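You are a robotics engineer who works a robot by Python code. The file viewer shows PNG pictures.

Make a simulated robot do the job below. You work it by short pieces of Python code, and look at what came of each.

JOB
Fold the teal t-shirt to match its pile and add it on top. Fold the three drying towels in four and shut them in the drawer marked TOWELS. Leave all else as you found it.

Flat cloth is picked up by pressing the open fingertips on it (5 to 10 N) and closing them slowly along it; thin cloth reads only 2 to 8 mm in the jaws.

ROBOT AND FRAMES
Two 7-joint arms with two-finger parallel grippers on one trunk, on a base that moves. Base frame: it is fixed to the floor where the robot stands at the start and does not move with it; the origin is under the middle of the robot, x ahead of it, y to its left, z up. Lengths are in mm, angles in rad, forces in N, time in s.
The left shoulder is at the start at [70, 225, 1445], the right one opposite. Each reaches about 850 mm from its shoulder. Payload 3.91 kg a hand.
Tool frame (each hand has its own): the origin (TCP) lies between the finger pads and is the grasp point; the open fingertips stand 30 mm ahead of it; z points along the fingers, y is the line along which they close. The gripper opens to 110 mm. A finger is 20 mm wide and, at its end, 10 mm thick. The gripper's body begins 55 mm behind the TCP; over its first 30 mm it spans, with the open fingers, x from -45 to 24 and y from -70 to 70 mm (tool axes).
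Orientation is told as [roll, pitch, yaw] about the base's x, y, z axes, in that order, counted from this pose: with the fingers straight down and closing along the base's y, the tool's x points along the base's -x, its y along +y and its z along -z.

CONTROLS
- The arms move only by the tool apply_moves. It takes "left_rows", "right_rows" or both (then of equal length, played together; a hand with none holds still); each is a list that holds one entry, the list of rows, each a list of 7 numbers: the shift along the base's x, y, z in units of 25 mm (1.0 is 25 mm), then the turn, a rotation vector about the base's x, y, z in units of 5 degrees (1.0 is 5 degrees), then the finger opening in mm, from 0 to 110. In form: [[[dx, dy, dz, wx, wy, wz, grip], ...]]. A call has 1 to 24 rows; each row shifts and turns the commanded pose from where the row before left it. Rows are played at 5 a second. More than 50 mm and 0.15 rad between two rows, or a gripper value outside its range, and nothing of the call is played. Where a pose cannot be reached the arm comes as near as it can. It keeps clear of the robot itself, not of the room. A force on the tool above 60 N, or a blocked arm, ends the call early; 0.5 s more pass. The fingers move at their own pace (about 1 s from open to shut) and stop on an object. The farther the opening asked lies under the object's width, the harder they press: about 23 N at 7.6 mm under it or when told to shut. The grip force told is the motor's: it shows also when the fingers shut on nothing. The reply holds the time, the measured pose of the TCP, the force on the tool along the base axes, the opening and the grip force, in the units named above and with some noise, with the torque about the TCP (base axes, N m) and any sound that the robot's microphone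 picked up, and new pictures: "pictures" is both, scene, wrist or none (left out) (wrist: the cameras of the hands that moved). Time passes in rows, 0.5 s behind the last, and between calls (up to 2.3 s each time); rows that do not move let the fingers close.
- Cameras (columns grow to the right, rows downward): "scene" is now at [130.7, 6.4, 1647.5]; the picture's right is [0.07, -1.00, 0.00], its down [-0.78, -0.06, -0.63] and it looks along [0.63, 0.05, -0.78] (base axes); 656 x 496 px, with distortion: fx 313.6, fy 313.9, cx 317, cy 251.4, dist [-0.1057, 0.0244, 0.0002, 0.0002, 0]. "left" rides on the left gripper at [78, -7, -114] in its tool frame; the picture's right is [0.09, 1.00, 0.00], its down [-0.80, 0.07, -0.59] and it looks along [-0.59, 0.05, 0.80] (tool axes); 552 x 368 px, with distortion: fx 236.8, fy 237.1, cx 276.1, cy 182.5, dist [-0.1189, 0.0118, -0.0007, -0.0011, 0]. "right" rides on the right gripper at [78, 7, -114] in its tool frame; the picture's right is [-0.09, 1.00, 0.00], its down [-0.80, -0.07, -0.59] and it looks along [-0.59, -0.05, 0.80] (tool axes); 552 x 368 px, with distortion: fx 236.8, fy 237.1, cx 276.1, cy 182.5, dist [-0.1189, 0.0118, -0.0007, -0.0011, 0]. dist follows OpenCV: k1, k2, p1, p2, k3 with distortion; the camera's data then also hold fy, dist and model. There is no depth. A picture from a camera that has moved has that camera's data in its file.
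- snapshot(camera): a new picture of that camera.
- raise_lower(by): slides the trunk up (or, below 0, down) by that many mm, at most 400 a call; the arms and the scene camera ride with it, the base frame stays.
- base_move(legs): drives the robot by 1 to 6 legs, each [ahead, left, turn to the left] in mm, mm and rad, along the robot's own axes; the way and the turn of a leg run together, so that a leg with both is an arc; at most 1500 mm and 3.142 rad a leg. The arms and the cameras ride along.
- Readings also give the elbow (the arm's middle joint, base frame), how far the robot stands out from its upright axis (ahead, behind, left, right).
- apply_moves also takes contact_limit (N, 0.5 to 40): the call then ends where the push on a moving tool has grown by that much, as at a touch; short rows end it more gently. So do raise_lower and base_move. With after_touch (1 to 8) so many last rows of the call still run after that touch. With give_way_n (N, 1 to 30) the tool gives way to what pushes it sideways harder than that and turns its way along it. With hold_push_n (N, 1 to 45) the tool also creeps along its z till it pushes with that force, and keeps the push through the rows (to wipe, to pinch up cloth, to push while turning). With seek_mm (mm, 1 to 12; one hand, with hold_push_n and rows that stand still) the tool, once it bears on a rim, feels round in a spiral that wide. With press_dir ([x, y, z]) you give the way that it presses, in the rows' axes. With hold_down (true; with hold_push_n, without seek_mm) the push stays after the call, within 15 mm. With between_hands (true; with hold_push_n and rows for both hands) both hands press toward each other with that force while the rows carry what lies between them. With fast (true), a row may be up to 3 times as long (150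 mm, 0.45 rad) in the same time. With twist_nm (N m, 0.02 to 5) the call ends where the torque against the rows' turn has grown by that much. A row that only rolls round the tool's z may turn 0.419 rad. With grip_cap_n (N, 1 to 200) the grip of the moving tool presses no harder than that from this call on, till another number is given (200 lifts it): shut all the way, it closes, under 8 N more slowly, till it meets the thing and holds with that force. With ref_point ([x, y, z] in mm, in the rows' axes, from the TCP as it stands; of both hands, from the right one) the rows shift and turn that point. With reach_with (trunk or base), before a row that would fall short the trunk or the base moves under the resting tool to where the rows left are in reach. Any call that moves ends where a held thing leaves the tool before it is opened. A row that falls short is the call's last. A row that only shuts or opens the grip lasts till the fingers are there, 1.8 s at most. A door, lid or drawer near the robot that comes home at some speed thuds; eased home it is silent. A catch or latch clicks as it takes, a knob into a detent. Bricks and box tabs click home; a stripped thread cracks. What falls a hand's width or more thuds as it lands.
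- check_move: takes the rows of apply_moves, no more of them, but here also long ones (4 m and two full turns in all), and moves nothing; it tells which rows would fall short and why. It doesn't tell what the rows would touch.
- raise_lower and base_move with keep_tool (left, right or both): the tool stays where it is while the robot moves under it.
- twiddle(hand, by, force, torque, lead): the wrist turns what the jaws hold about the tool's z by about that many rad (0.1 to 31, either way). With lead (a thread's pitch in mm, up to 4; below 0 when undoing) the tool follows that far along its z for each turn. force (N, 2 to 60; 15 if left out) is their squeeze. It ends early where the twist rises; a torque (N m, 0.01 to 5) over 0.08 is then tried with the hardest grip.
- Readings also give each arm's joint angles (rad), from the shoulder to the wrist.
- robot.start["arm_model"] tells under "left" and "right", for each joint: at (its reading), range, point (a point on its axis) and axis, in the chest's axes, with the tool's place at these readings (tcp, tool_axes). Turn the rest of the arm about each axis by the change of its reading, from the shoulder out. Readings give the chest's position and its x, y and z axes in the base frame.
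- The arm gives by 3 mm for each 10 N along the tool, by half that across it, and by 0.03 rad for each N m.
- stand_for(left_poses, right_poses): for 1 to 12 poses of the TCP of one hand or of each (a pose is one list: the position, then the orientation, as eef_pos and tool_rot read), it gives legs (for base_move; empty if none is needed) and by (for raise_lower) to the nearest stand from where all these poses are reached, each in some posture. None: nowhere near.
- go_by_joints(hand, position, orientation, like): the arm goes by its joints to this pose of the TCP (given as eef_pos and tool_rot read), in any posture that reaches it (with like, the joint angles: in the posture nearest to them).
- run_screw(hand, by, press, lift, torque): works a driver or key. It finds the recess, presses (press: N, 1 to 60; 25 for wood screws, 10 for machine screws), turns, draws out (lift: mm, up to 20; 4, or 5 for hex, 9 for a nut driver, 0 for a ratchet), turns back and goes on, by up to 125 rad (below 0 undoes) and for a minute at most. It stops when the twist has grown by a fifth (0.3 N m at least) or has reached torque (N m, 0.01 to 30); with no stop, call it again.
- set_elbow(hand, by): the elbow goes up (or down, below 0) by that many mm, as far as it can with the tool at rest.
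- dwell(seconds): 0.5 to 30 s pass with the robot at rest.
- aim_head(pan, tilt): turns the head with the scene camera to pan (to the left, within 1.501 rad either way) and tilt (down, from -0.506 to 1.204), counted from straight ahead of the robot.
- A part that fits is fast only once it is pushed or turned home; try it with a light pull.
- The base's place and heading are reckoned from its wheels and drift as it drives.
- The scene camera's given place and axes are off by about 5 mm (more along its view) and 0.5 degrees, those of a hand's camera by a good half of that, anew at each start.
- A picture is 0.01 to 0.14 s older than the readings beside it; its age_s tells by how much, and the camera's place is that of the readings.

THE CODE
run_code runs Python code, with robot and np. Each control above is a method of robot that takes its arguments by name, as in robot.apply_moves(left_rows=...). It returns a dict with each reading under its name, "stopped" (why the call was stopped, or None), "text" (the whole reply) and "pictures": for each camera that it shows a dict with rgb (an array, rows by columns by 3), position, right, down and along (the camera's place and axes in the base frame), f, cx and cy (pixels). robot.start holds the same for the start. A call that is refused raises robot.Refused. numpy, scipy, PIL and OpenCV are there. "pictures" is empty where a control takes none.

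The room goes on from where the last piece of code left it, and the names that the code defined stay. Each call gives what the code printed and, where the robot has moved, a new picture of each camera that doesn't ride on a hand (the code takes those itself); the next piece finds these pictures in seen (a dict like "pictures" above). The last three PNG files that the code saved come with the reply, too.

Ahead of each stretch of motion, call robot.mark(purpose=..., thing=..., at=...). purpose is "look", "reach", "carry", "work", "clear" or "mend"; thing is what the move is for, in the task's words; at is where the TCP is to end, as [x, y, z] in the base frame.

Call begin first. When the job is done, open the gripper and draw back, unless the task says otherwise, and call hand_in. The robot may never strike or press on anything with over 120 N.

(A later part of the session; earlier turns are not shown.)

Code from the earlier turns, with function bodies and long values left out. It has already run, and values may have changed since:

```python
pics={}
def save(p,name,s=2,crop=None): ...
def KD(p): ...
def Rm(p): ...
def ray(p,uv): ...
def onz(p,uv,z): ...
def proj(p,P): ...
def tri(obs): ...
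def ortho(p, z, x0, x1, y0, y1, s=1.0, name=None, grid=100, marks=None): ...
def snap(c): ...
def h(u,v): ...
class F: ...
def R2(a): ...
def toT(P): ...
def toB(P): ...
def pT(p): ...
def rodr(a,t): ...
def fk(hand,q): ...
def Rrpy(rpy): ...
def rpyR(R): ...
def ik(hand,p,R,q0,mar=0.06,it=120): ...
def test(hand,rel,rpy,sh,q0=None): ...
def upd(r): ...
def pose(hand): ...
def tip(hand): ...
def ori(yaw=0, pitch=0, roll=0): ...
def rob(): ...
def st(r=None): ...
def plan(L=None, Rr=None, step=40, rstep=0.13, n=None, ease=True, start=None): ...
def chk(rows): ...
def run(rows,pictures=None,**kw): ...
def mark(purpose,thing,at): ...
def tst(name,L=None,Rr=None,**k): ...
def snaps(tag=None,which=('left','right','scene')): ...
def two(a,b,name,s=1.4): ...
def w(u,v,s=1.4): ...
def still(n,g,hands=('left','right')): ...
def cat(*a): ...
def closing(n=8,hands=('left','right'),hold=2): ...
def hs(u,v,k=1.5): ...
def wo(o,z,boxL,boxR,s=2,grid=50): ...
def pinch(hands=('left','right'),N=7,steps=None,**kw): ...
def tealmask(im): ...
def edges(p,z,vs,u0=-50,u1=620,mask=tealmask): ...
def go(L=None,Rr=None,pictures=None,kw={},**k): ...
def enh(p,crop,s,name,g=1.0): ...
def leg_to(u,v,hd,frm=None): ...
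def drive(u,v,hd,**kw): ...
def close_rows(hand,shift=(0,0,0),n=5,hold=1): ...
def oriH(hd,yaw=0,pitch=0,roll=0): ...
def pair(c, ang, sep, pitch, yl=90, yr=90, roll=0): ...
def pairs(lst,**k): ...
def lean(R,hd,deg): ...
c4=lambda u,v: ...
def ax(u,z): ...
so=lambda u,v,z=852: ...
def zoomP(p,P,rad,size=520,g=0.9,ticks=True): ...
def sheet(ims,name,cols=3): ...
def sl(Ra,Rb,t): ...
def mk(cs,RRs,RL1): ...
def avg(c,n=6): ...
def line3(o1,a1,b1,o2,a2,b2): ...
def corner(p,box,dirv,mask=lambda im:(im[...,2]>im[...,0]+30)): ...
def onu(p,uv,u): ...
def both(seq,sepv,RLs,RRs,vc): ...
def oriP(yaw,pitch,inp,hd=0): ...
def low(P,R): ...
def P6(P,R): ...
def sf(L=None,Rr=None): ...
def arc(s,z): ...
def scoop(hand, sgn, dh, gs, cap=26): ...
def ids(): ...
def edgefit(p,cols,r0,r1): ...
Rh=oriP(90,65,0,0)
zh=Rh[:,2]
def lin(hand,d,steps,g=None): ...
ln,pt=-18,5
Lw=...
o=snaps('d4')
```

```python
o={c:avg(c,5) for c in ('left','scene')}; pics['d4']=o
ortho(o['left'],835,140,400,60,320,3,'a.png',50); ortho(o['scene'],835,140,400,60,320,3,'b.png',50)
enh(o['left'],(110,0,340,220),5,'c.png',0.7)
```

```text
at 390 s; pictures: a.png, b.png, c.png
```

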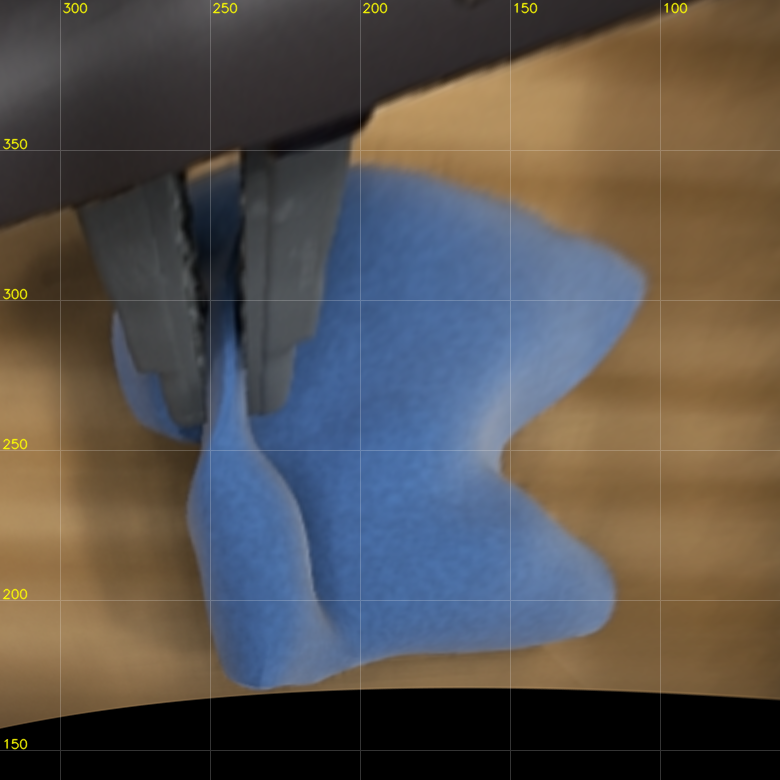

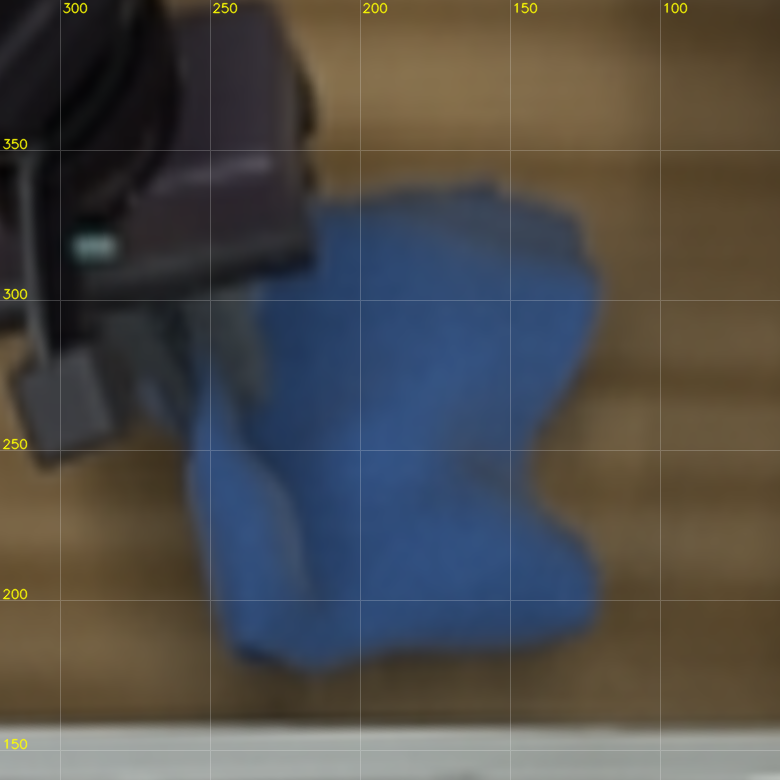

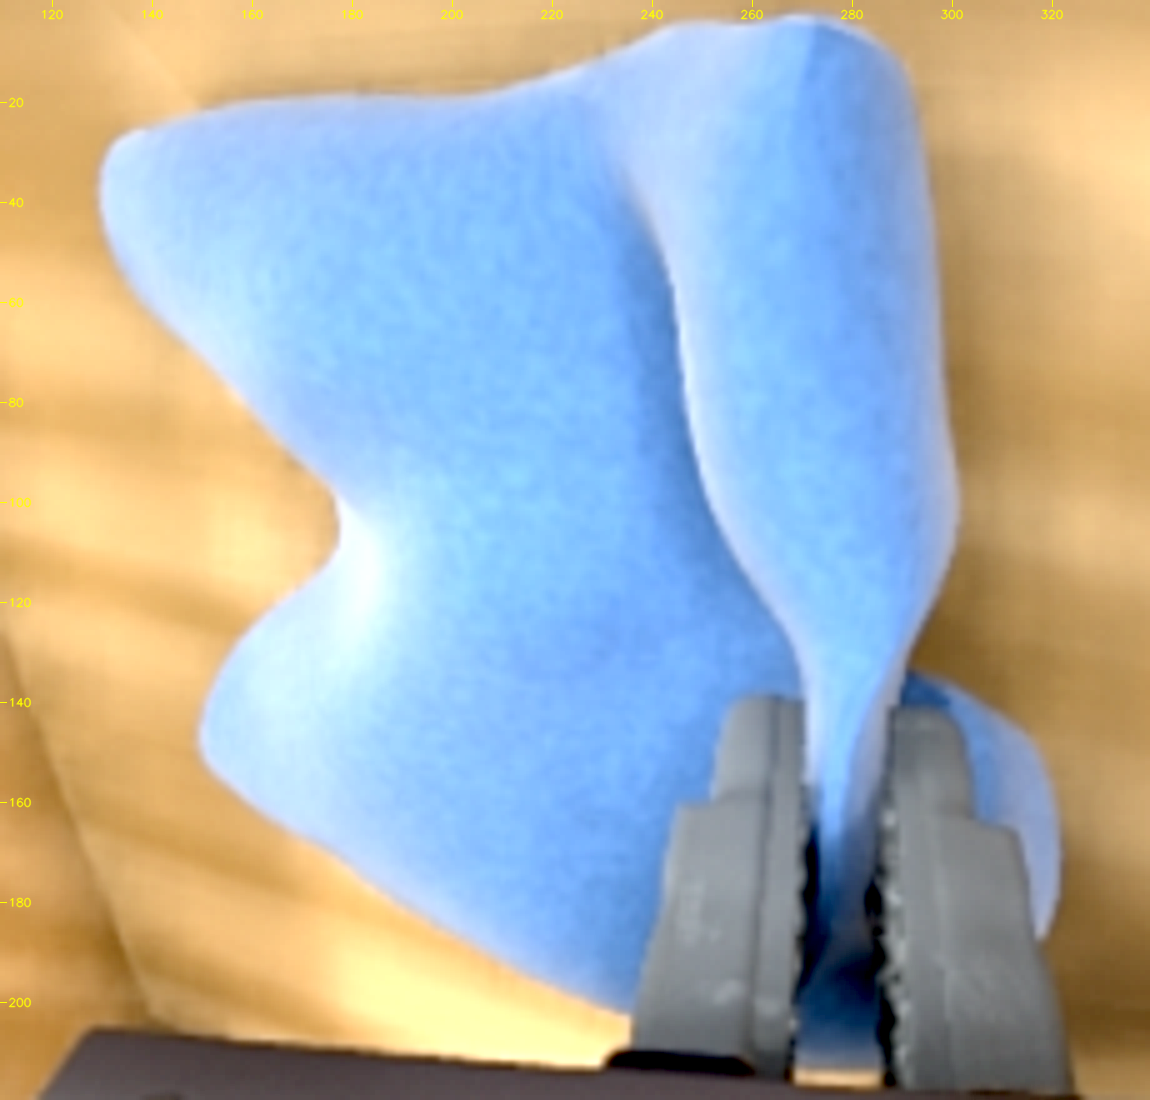

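```python
for nm,a,b_ in [('notch',(178,104),(359,290)),('near lobe',(130,35),(368.3,305)),('far lobe',(150,145),(365.5,275)),('crease end',(272,3),(324,310)),('bump',(320,165),(311,281))]:
    print(nm,tri([(o['left'],a),(o['scene'],b_)]))
sheet([enh(pics['d2']['scene'],(195,180,285,290),6,None,0.8),enh(pics['d3']['scene'],(195,180,285,290),6,None,0.8)],'a.png',2)
enh(pics['d3']['left'],(180,0,370,220),4,'b.png',0.8)
```

```text
notch (array([255.2, 141.2, 820.7]), [array([-0.2,  0.7]), array([-0. ,  0.3])])
near lobe (array([195.4, 122.7, 841.5]), [array([-0.9,  2.1]), array([-0.2,  0.6])])
far lobe (array([287.3, 123.9, 849.5]), [array([-0. ,  0.7]), array([0. , 0.2])])
crease end (array([170.4, 240.9, 859.4]), [array([-1.6,  0.9]), array([-0.3,  0.2])])
bump (array([290.7, 278.1, 809.9]), [array([-0.1, -0.2]), array([-0. , -0.1])])
at 390 s; pictures: a.png, b.png
```

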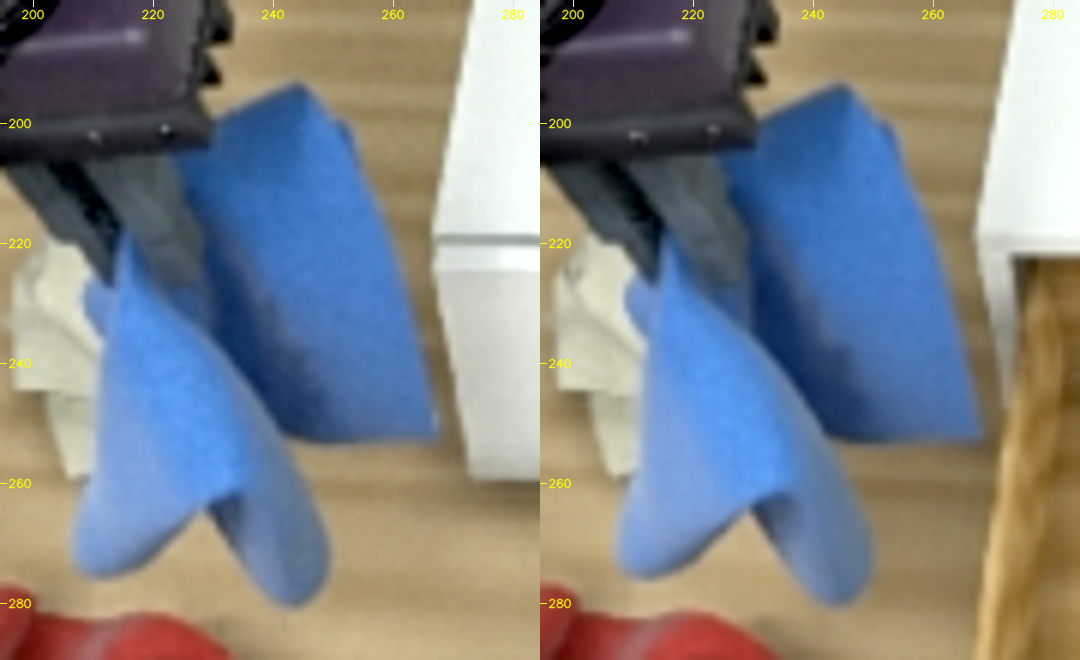

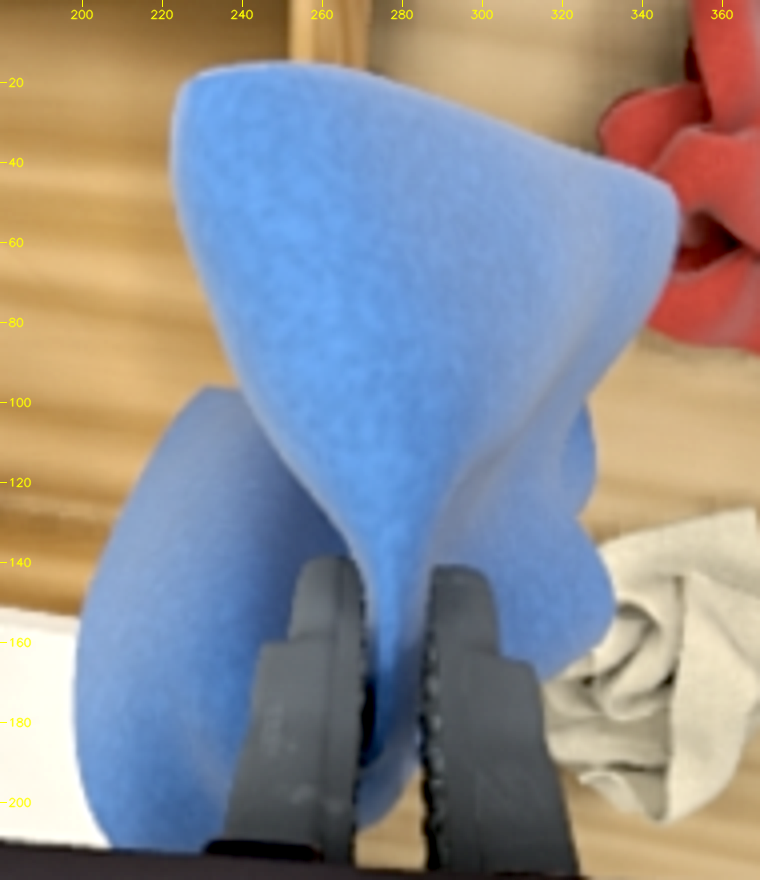

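```python
def onv(p,uv,v):
    d=ray(p,uv)[0]; c=np.array(p['position'],float); return c+d*(v-c[1])/d[1]
p=pics['d3']['left']
for uv in [(44,0),(70,68),(96,130)]: print(onv(p,uv,25),onv(p,uv,30))
for uv in [(93,10),(110,62),(130,120)]: print('floor edge',onv(p,uv,33),onz(p,uv,822))
p=pics['d3']['scene']
for uv in [(404,250),(410,285),(416,318)]: print(onz(p,uv,925))
Rs=oriP(360,4,-30)
print(sf(L=[((255,-25,960),Rs),((255,88,842),Rs),((255,200,836),Rs),((255,40,1090),Rs)]))
```

```text
[133.2  25.  910.7] [132.8  30.  914.9]
[251.7  25.  913.1] [249.9  30.  917.2]
[388.1  25.  920.3] [384.8  30.  924.4]
floor edge [170.7  33.  815.8] [169.8  38.8 822. ]
floor edge [277.5  33.  815.3] [274.9  39.2 822. ]
floor edge [424.6  33.  819.9] [423.1  35.  822. ]
[319.7  27.6 925. ]
[208.7  29.1 925. ]
[118.7  29.1 925. ]
legs: [[75.0, -150.0, 0.0]]
by: -100.0
at 390 s; pictures: scene
```

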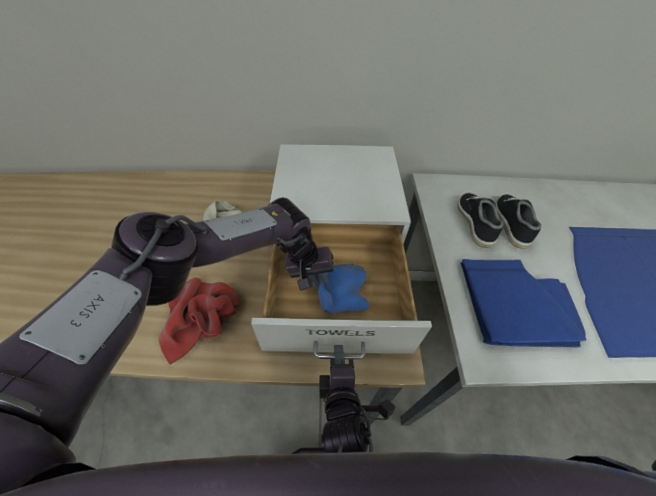

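```python
mark('mend','blue towel doubled under in the drawer',(255,0,1085))
r=run({'right_rows':[[0,0,0,0,0,0,32.]]})
pr=tip('right')
Lw=[((255,240,900),oriP(360,4,-17),0),((255,232,1000),oriP(360,4,-15),0),((252,228,1085),oriP(360,4,-14),0)]
Rw=[(pr-45*zh,Rh,34),((20,90,965),oriP(90,58,0,0),38),((70,-40,1050),oriP(90,48,0,0),40)]
go(Lw,Rw,step=38)
drive(-335,20,0.02)
o=snaps('d5'); save(o['scene'],'a.png',2); two(o['left'],o['right'],'b.png')
```

```text
left tip [ 258.2    0.1 1084.1] z [0.06, -0.24, -0.97] y [0.02, 0.97, -0.24] F [ 1.3  1.2 -1.7] open 9.5 gf 17.6 q [1.72, 0.13, -1.88, 1.12, -1.11, 0.34, 2.6]
right tip [  74.9 -274.6 1051.4] z [0.74, -0.0, -0.67] y [-0.67, -0.0, -0.74] F [ 3.4  3.  -0.2] open 40.7 gf 0.0 q [-0.09, 1.81, -0.86, 2.48, 0.31, -0.75, -0.04]
robot [-336.9, 23.608, 0.011, 1381.3] clock 399.0
at 399 s; pictures: scene, a.png, b.png
```

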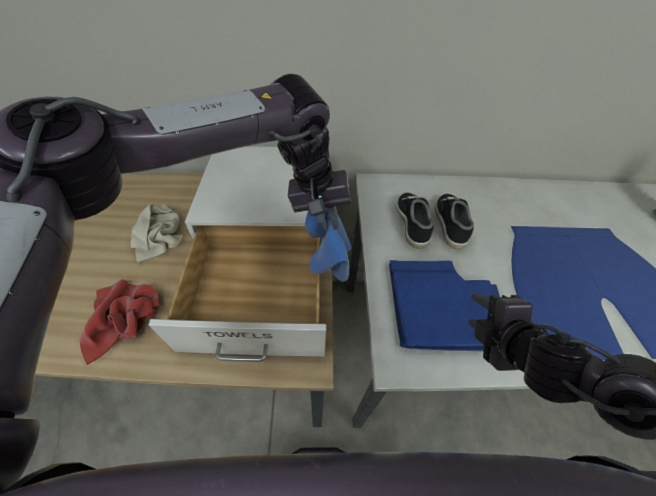

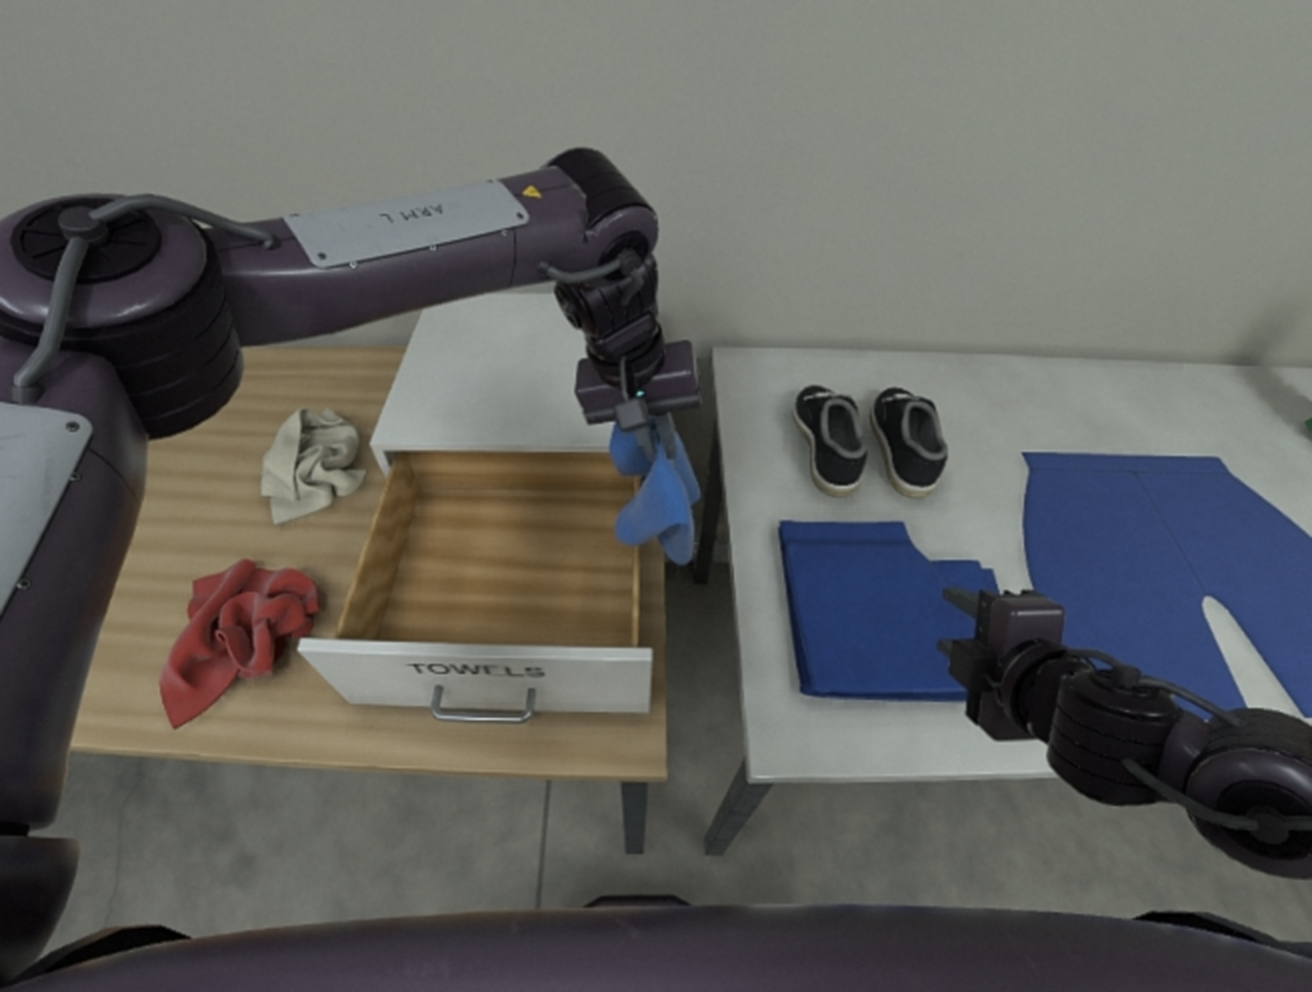

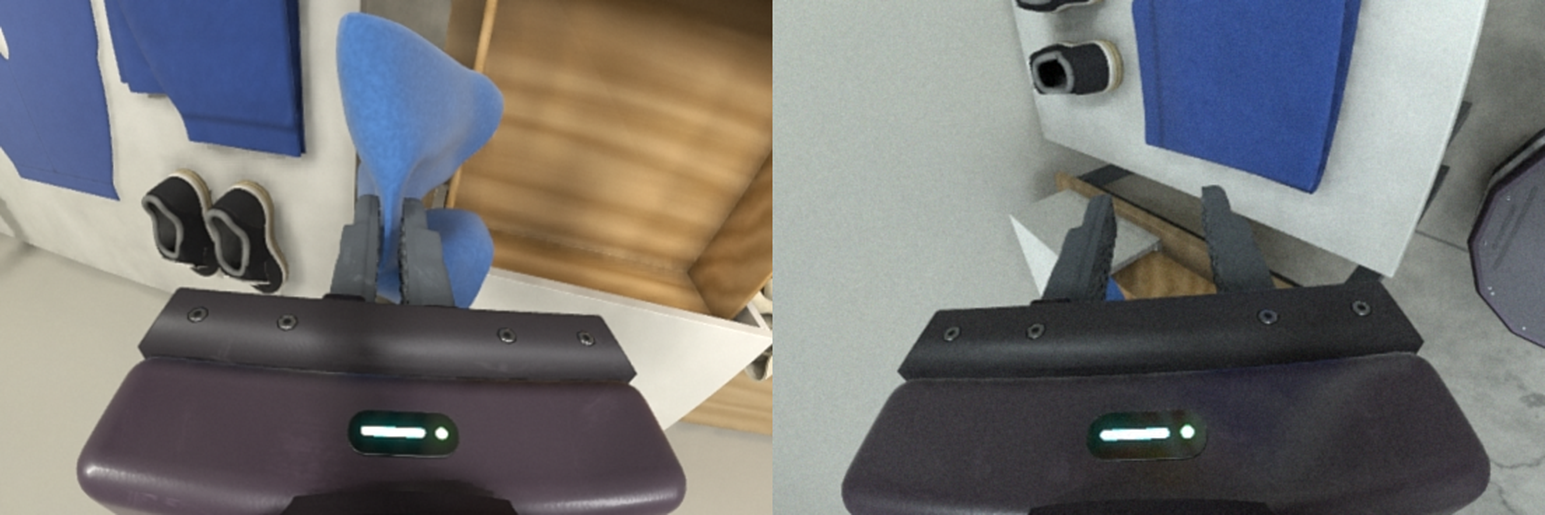

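```python
print(onz(o['scene'],np.array([(318,322),(318.5,280)]),920), onz(o['left'],np.array([w(491,3),w(480,65),w(450,200)]),920))
print('front panel',onz(o['scene'],np.array([(150,319.5),(326,324)]),961),'box',onz(o['scene'],np.array([(185.5,221),(300,223.5)]),963))
Rs=oriP(360,3,-28)
Lw=[((252,-42,1045),oriP(360,3,-16),0),((250,-45,965),oriP(360,3,-22),0),((250,-10,942),Rs,0),((250,40,940),Rs,0),((250,78,930),Rs,0)]
Lx=[((250,90,890),Rs,0),((250,95,848),Rs,0),((250,140,842),Rs,0),((250,195,840),Rs,0)]
tst('',Lw+Lx,step=28);
```

```text
[[114.8  25.9 920. ]
 [229.7  26.  920. ]] [[166.4  33.8 920. ]
 [210.8  34.  920. ]
 [337.   31.2 920. ]]
front panel [[ 91.4 399.3 961. ]
 [ 90.8   8.5 961. ]] box [[390.3 398.4 963. ]
 [382.8  77.9 963. ]]
 18 every row is in reach
at 400 s; pictures: scene
```

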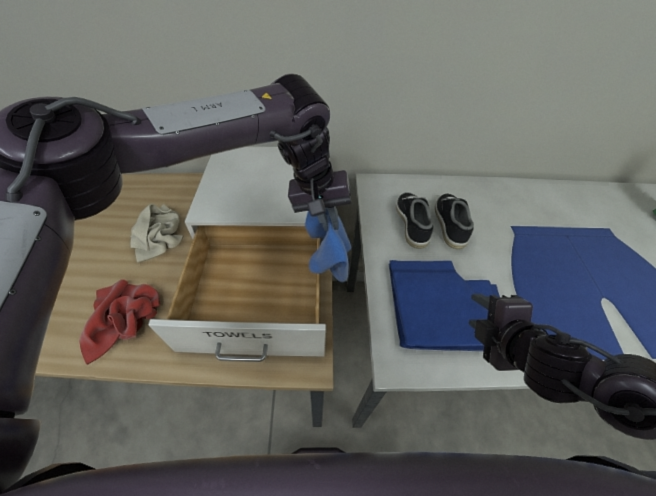

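```python
Lw=[((252,-42,1045),oriP(360,3,-16),0),((250,-45,968),oriP(360,3,-22),0),((250,-10,948),Rs,0),((250,40,946),Rs,0),((250,78,932),Rs,0)]
go(Lw,step=24)
o=snaps('d6'); st(); save(o['left'],'a.png',2); sheet([zoomP(o['scene'],(250,20,920),150,700),zoomP(o['right'],(250,20,920),150,700)],'b.png',2)
```

```text
left tip [249.4  80.  932.3] z [0.05, -0.47, -0.88] y [0.02, 0.88, -0.47] F [2.9 0.5 1.2] open 9.5 gf 17.0 q [1.4, 0.41, -1.95, 1.12, -0.71, 0.36, 2.38]
right tip [  75.4 -273.5 1051.7] z [0.74, -0.0, -0.67] y [-0.67, -0.0, -0.74] F [ 4.2  3.5 -0.4] open 40.7 gf 0.0 q [-0.09, 1.81, -0.86, 2.48, 0.31, -0.75, -0.04]
robot [-336.9, 23.608, 0.012, 1382.0] clock 403.4
  > left joints allow a turn about the tool's z of: [5.76, -2.094]
at 404 s; pictures: scene, a.png, b.png
```

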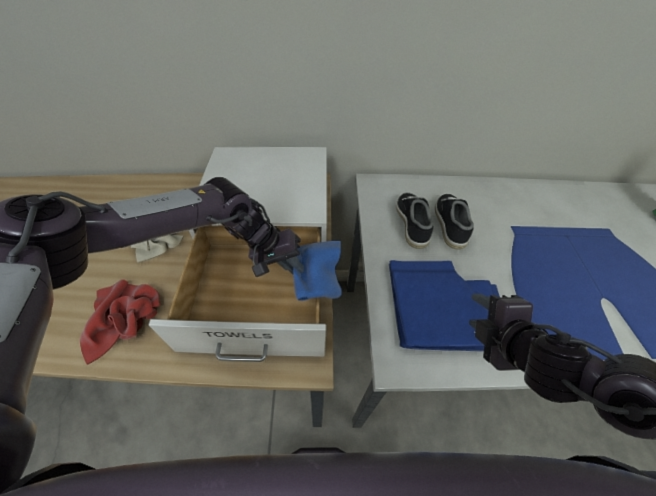

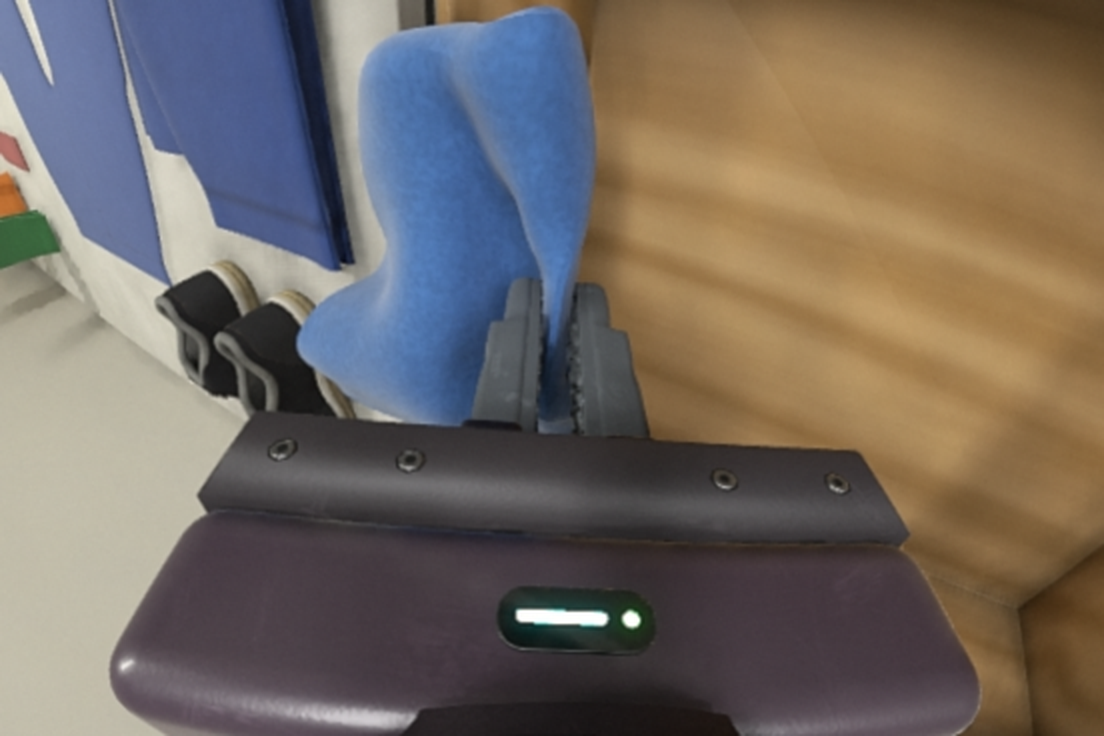

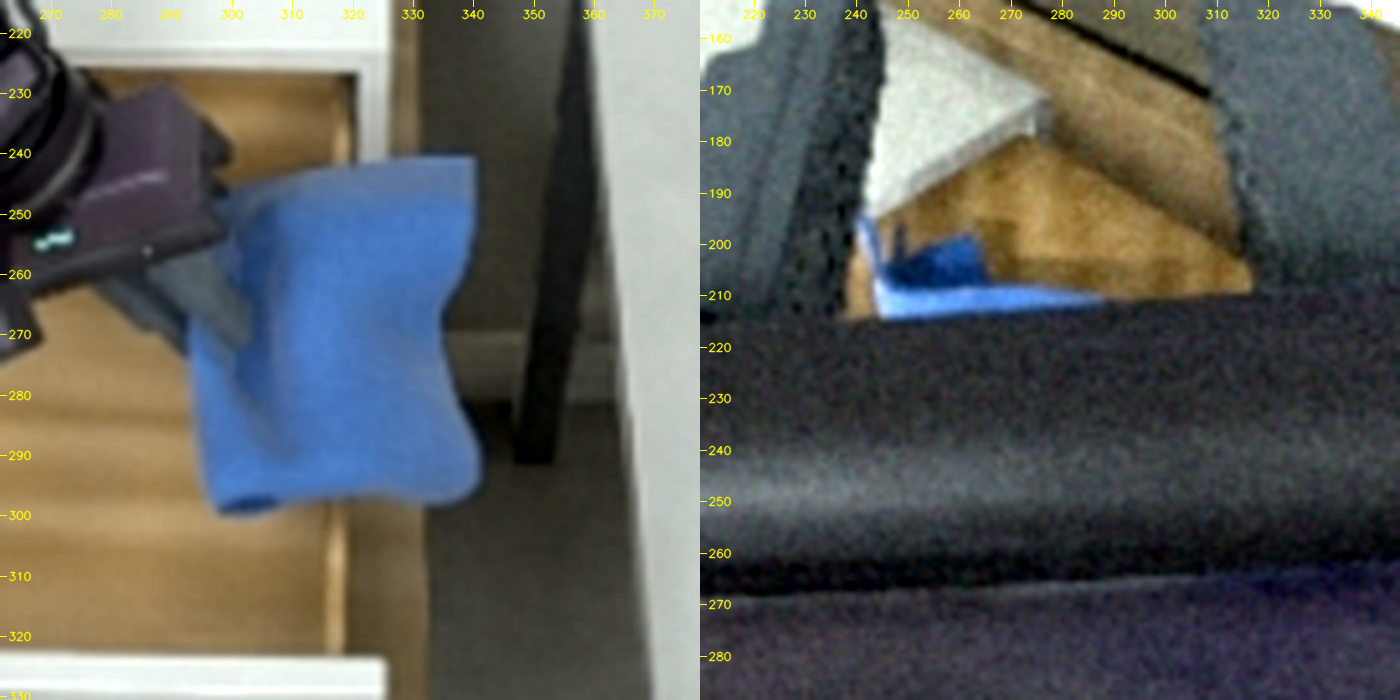

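```python
print(onz(o['scene'],np.array([(340.5,240.5),(341,295),(297,299.5)]),925))
Lw=[((250,86,890),Rs,0),((250,92,852),Rs,0),((250,135,843),Rs,0),((250,185,842),Rs,0)]
go(Lw,step=20)
o=snaps('d7'); st(); save(o['left'],'a.png',2); enh(o['scene'],(170,190,350,335),6,'b.png',1.0)
```

```text
[[356.6 -33.4 925. ]
 [184.3 -29.1 925. ]
 [170.5  76.6 925. ]]
left tip [250.7 183.5 844.4] z [0.05, -0.48, -0.88] y [0.03, 0.88, -0.48] F [ 2.2 -2.   3. ] open 9.9 gf 17.9 q [1.23, 0.43, -2.04, 0.82, -0.58, 0.55, 2.18]
right tip [  74.9 -273.6 1051.8] z [0.74, -0.0, -0.67] y [-0.67, -0.0, -0.74] F [ 3.7  4.  -0.8] open 40.7 gf 0.0 q [-0.09, 1.82, -0.86, 2.48, 0.31, -0.75, -0.04]
robot [-336.9, 23.608, 0.011, 1381.0] clock 406.1
  > left joints allow a turn about the tool's z of: [5.585, -3.491]
at 406 s; pictures: scene, a.png, b.png
```

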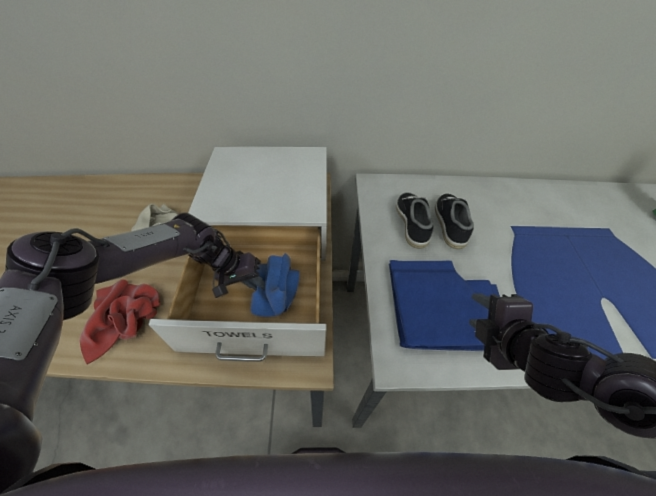

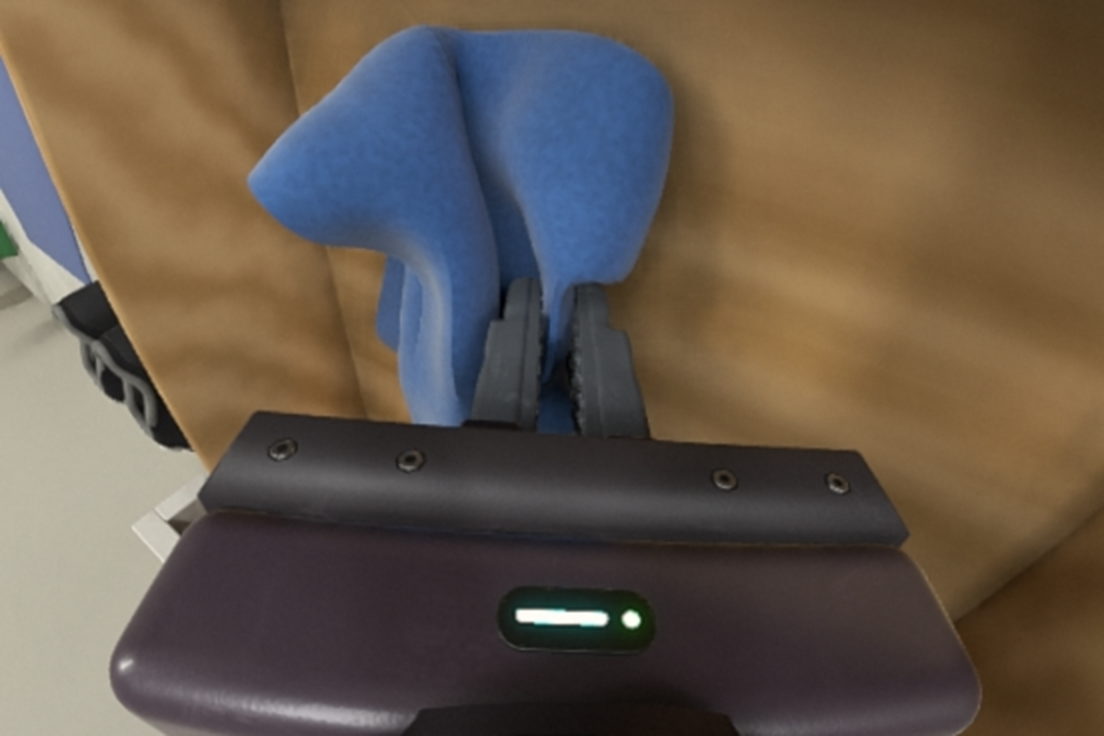

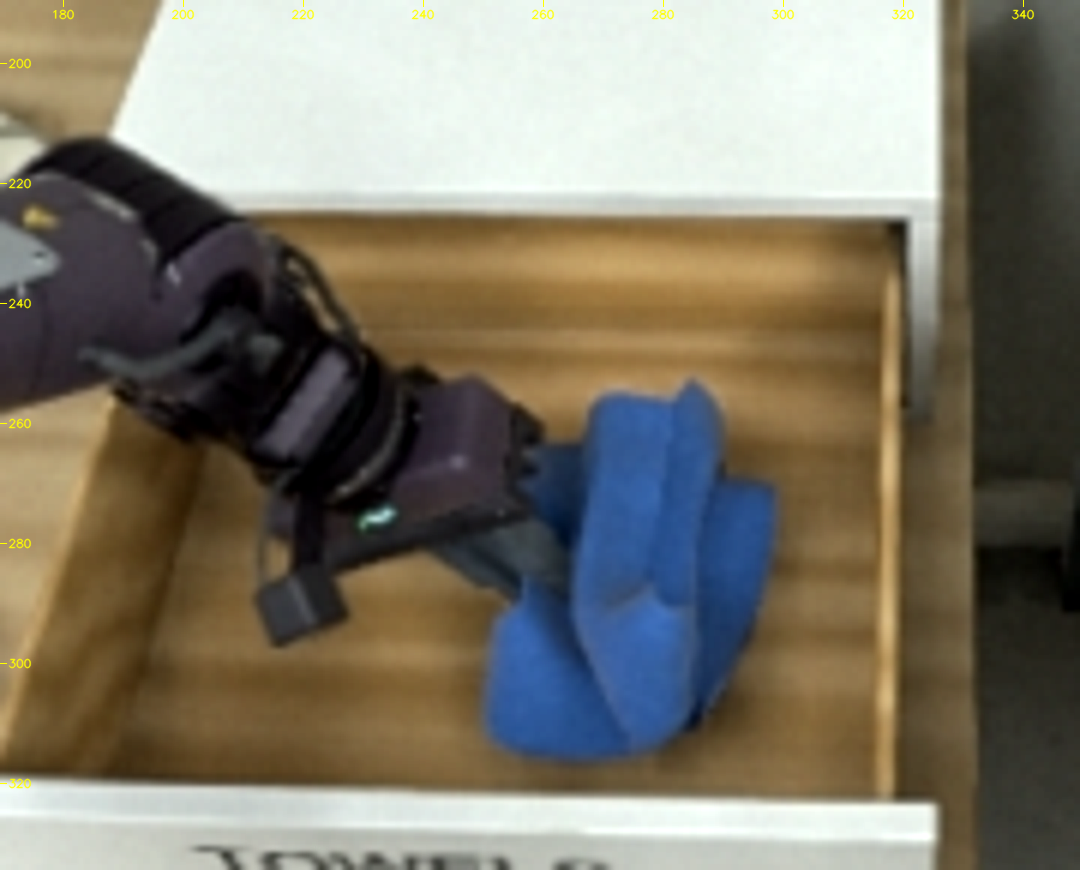

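```python
Lw=[((250,178,875),oriP(360,3,-26),0),((250,165,912),oriP(360,3,-24),0)]
go(Lw,step=20)
o=snaps('d8'); st(); save(o['left'],'a.png',2); enh(o['scene'],(170,190,350,335),6,'b.png',1.0)
```

```text
left tip [249.1 165.4 909.6] z [0.04, -0.4, -0.92] y [0.02, 0.92, -0.4] F [ 2.8  1.  -1.6] open 9.1 gf 17.5 q [1.41, 0.5, -2.03, 1.1, -0.72, 0.39, 2.28]
right tip [  75.1 -273.2 1052. ] z [0.74, -0.0, -0.67] y [-0.67, -0.0, -0.74] F [ 3.6  2.9 -0.3] open 40.7 gf 0.1 q [-0.09, 1.82, -0.86, 2.48, 0.31, -0.75, -0.04]
robot [-336.9, 23.608, 0.011, 1381.1] clock 408.3
  > left joints allow a turn about the tool's z of: [5.585, -1.396]
at 408 s; pictures: scene, a.png, b.png
```

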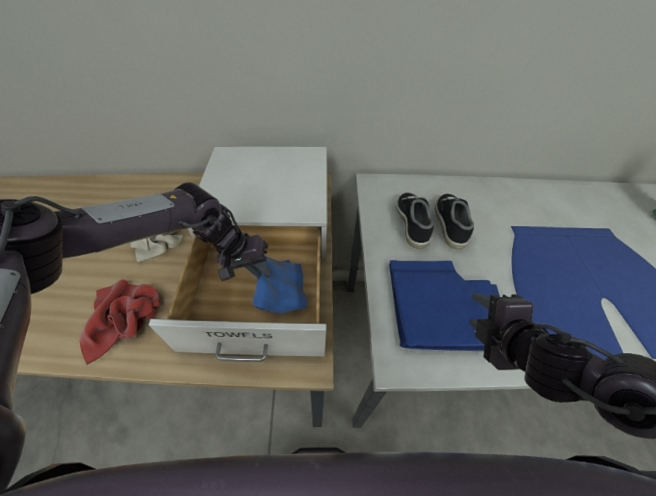

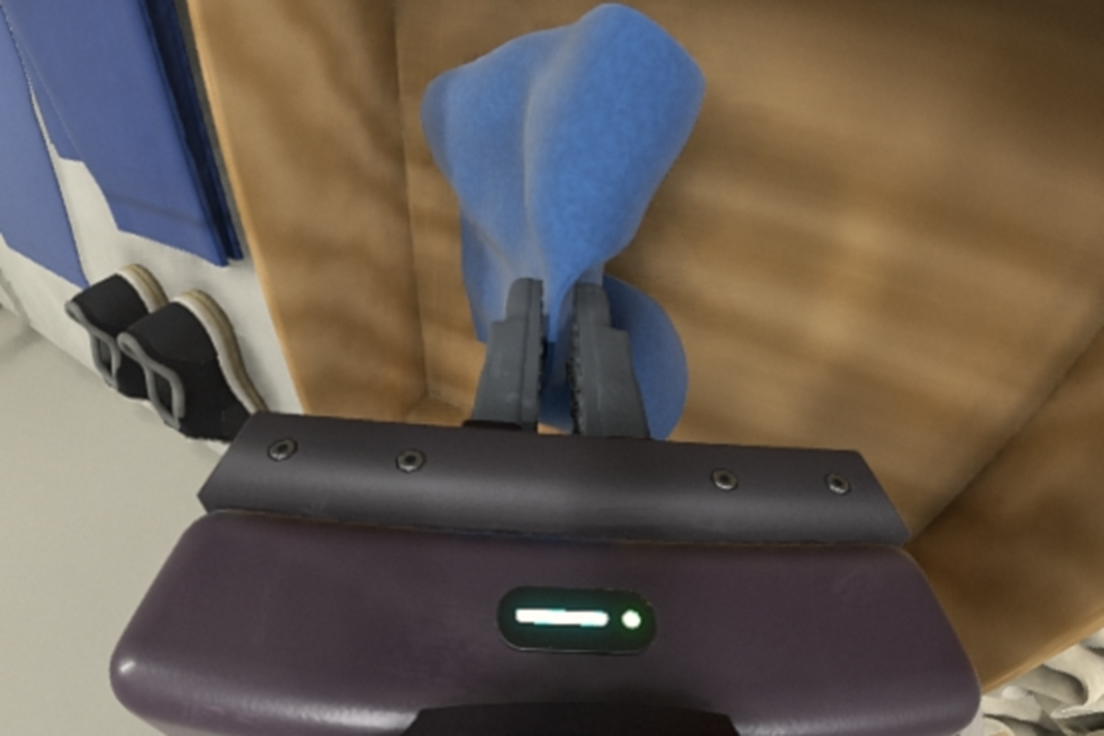

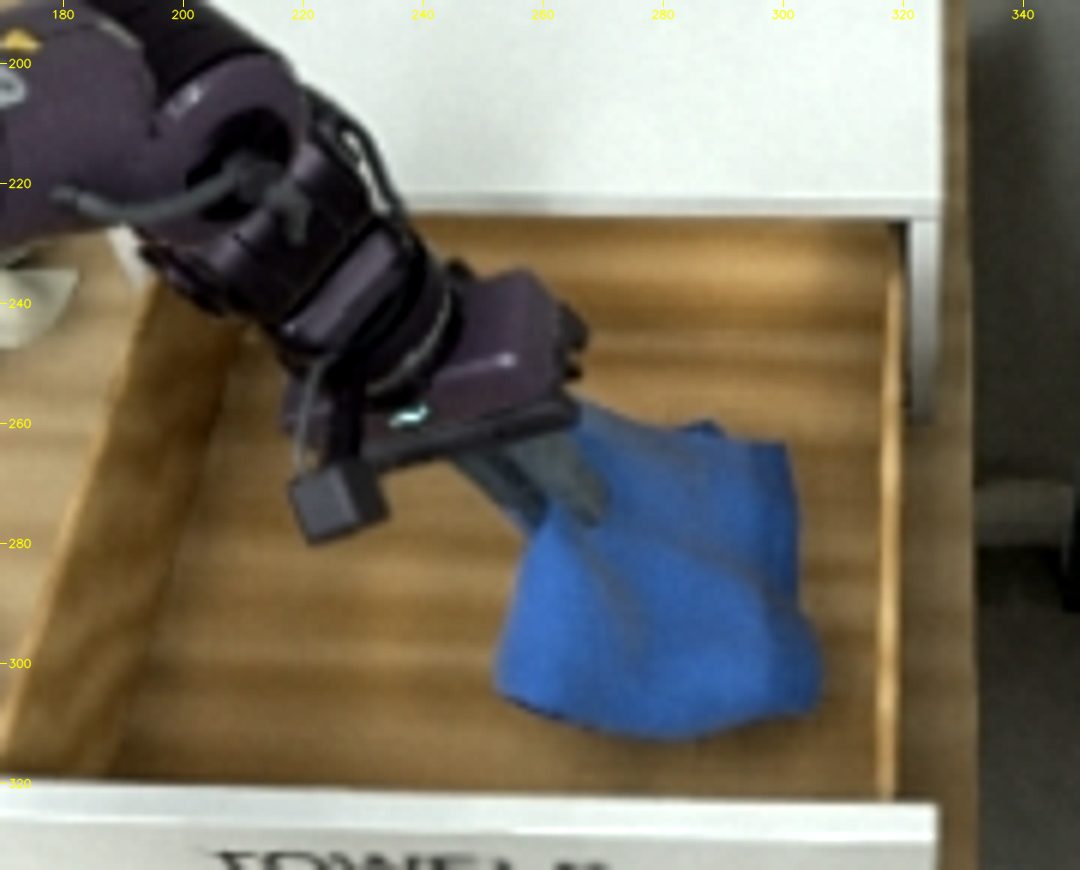

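```python
Lw=[((250,192,890),oriP(360,3,-26),0),((250,212,862),oriP(360,3,-29),0),((250,224,842),oriP(360,3,-30),0)]
go(Lw,step=18)
o=snaps('d9'); st(); save(o['left'],'a.png',2); enh(o['scene'],(170,190,350,335),6,'b.png',1.0)
```

```text
left tip [251.2 224.  843.7] z [0.05, -0.5, -0.86] y [0.03, 0.87, -0.5] F [ 1.1 -1.7  3.4] open 9.5 gf 18.3 q [1.21, 0.47, -2.04, 0.76, -0.57, 0.64, 2.11]
right tip [  74.6 -273.3 1052. ] z [0.74, -0.0, -0.67] y [-0.67, -0.0, -0.74] F [ 3.6  2.8 -0.3] open 40.7 gf 0.0 q [-0.09, 1.82, -0.86, 2.48, 0.31, -0.75, -0.04]
robot [-336.9, 23.608, 0.011, 1381.2] clock 410.2
  > left joints allow a turn about the tool's z of: [5.585, -1.571]
at 410 s; pictures: scene, a.png, b.png
```

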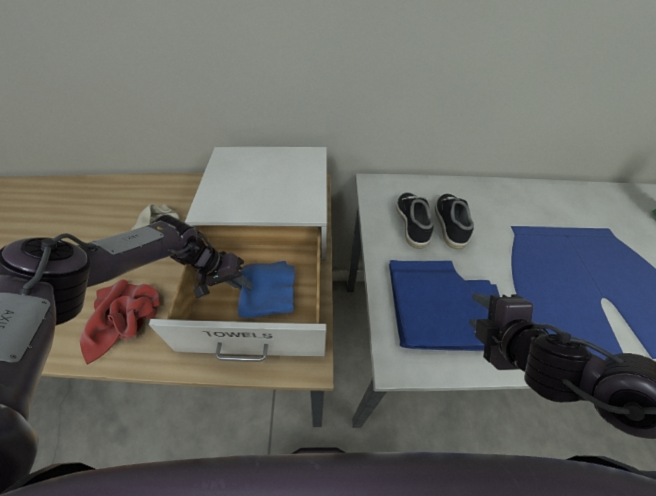

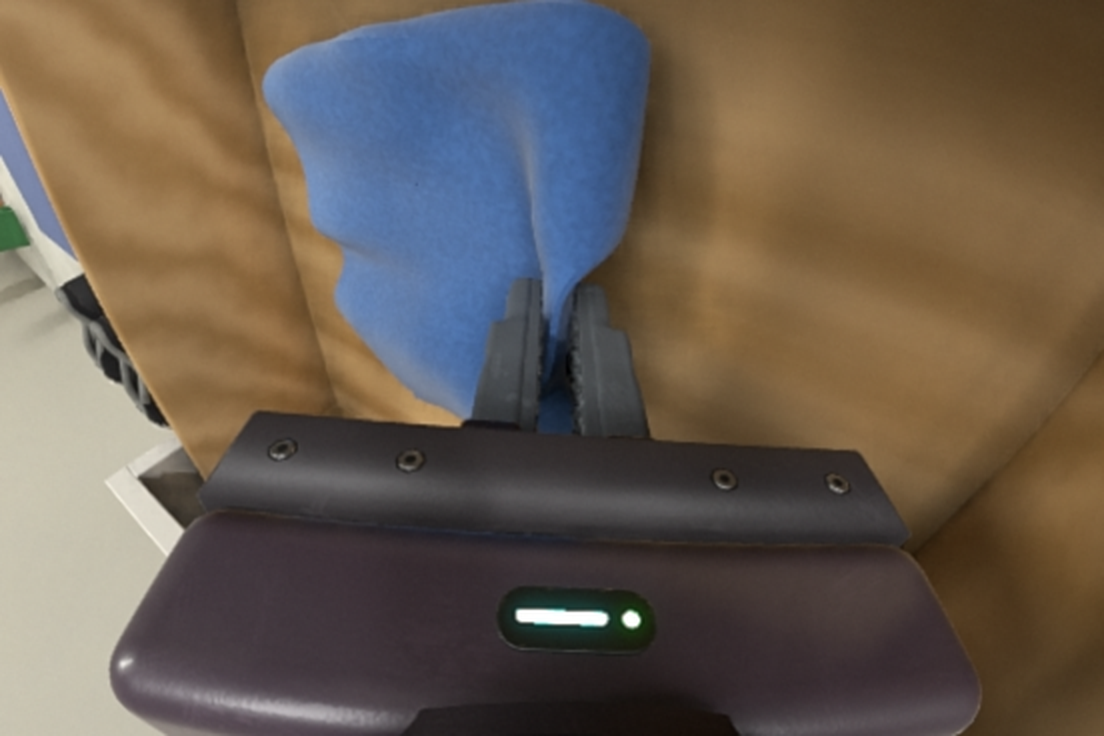

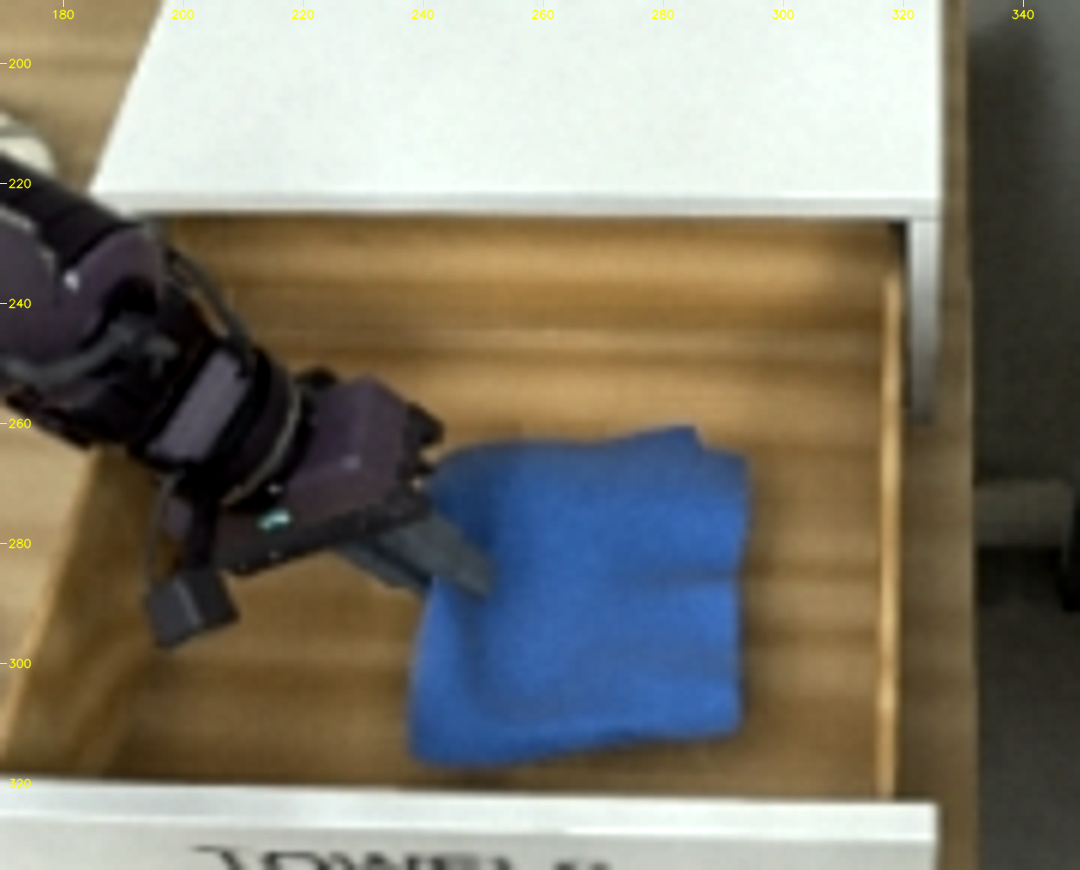

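```python
mark('clear','blue towel in the drawer',(215,300,1080))
r=run({'left_rows':[[0,0.1,0.1,0,0,0,30.],[0,0,0,0,0,0,30.]]})
RL=pose('left')[1]
go([((250,248,862),RL,32),((245,268,940),oriP(360,5,-24),36),((215,300,1080),oriP(330,16,-14),42)],step=34)
o=snaps('d10'); st(); save(o['left'],'a.png',2); ortho(o['scene'],835,100,430,20,390,2.5,'b.png',50)
```

```text
left tip [ 215.7  299.4 1080. ] z [0.27, -0.24, -0.93] y [0.54, 0.84, -0.06] F [ 0.1  1.  -3.7] open 40.7 gf 0.1 q [1.94, 1.04, -2.15, 1.73, -0.91, 0.16, 1.71]
right tip [  75.6 -272.4 1052. ] z [0.74, -0.0, -0.67] y [-0.67, -0.0, -0.74] F [ 4.3  3.6 -0.9] open 40.7 gf 0.0 q [-0.09, 1.81, -0.86, 2.48, 0.31, -0.75, -0.05]
robot [-336.9, 23.608, 0.011, 1382.6] clock 413.9
  > left joints allow a turn about the tool's z of: [4.712, -1.396]
at 414 s; pictures: scene, a.png, b.png
```

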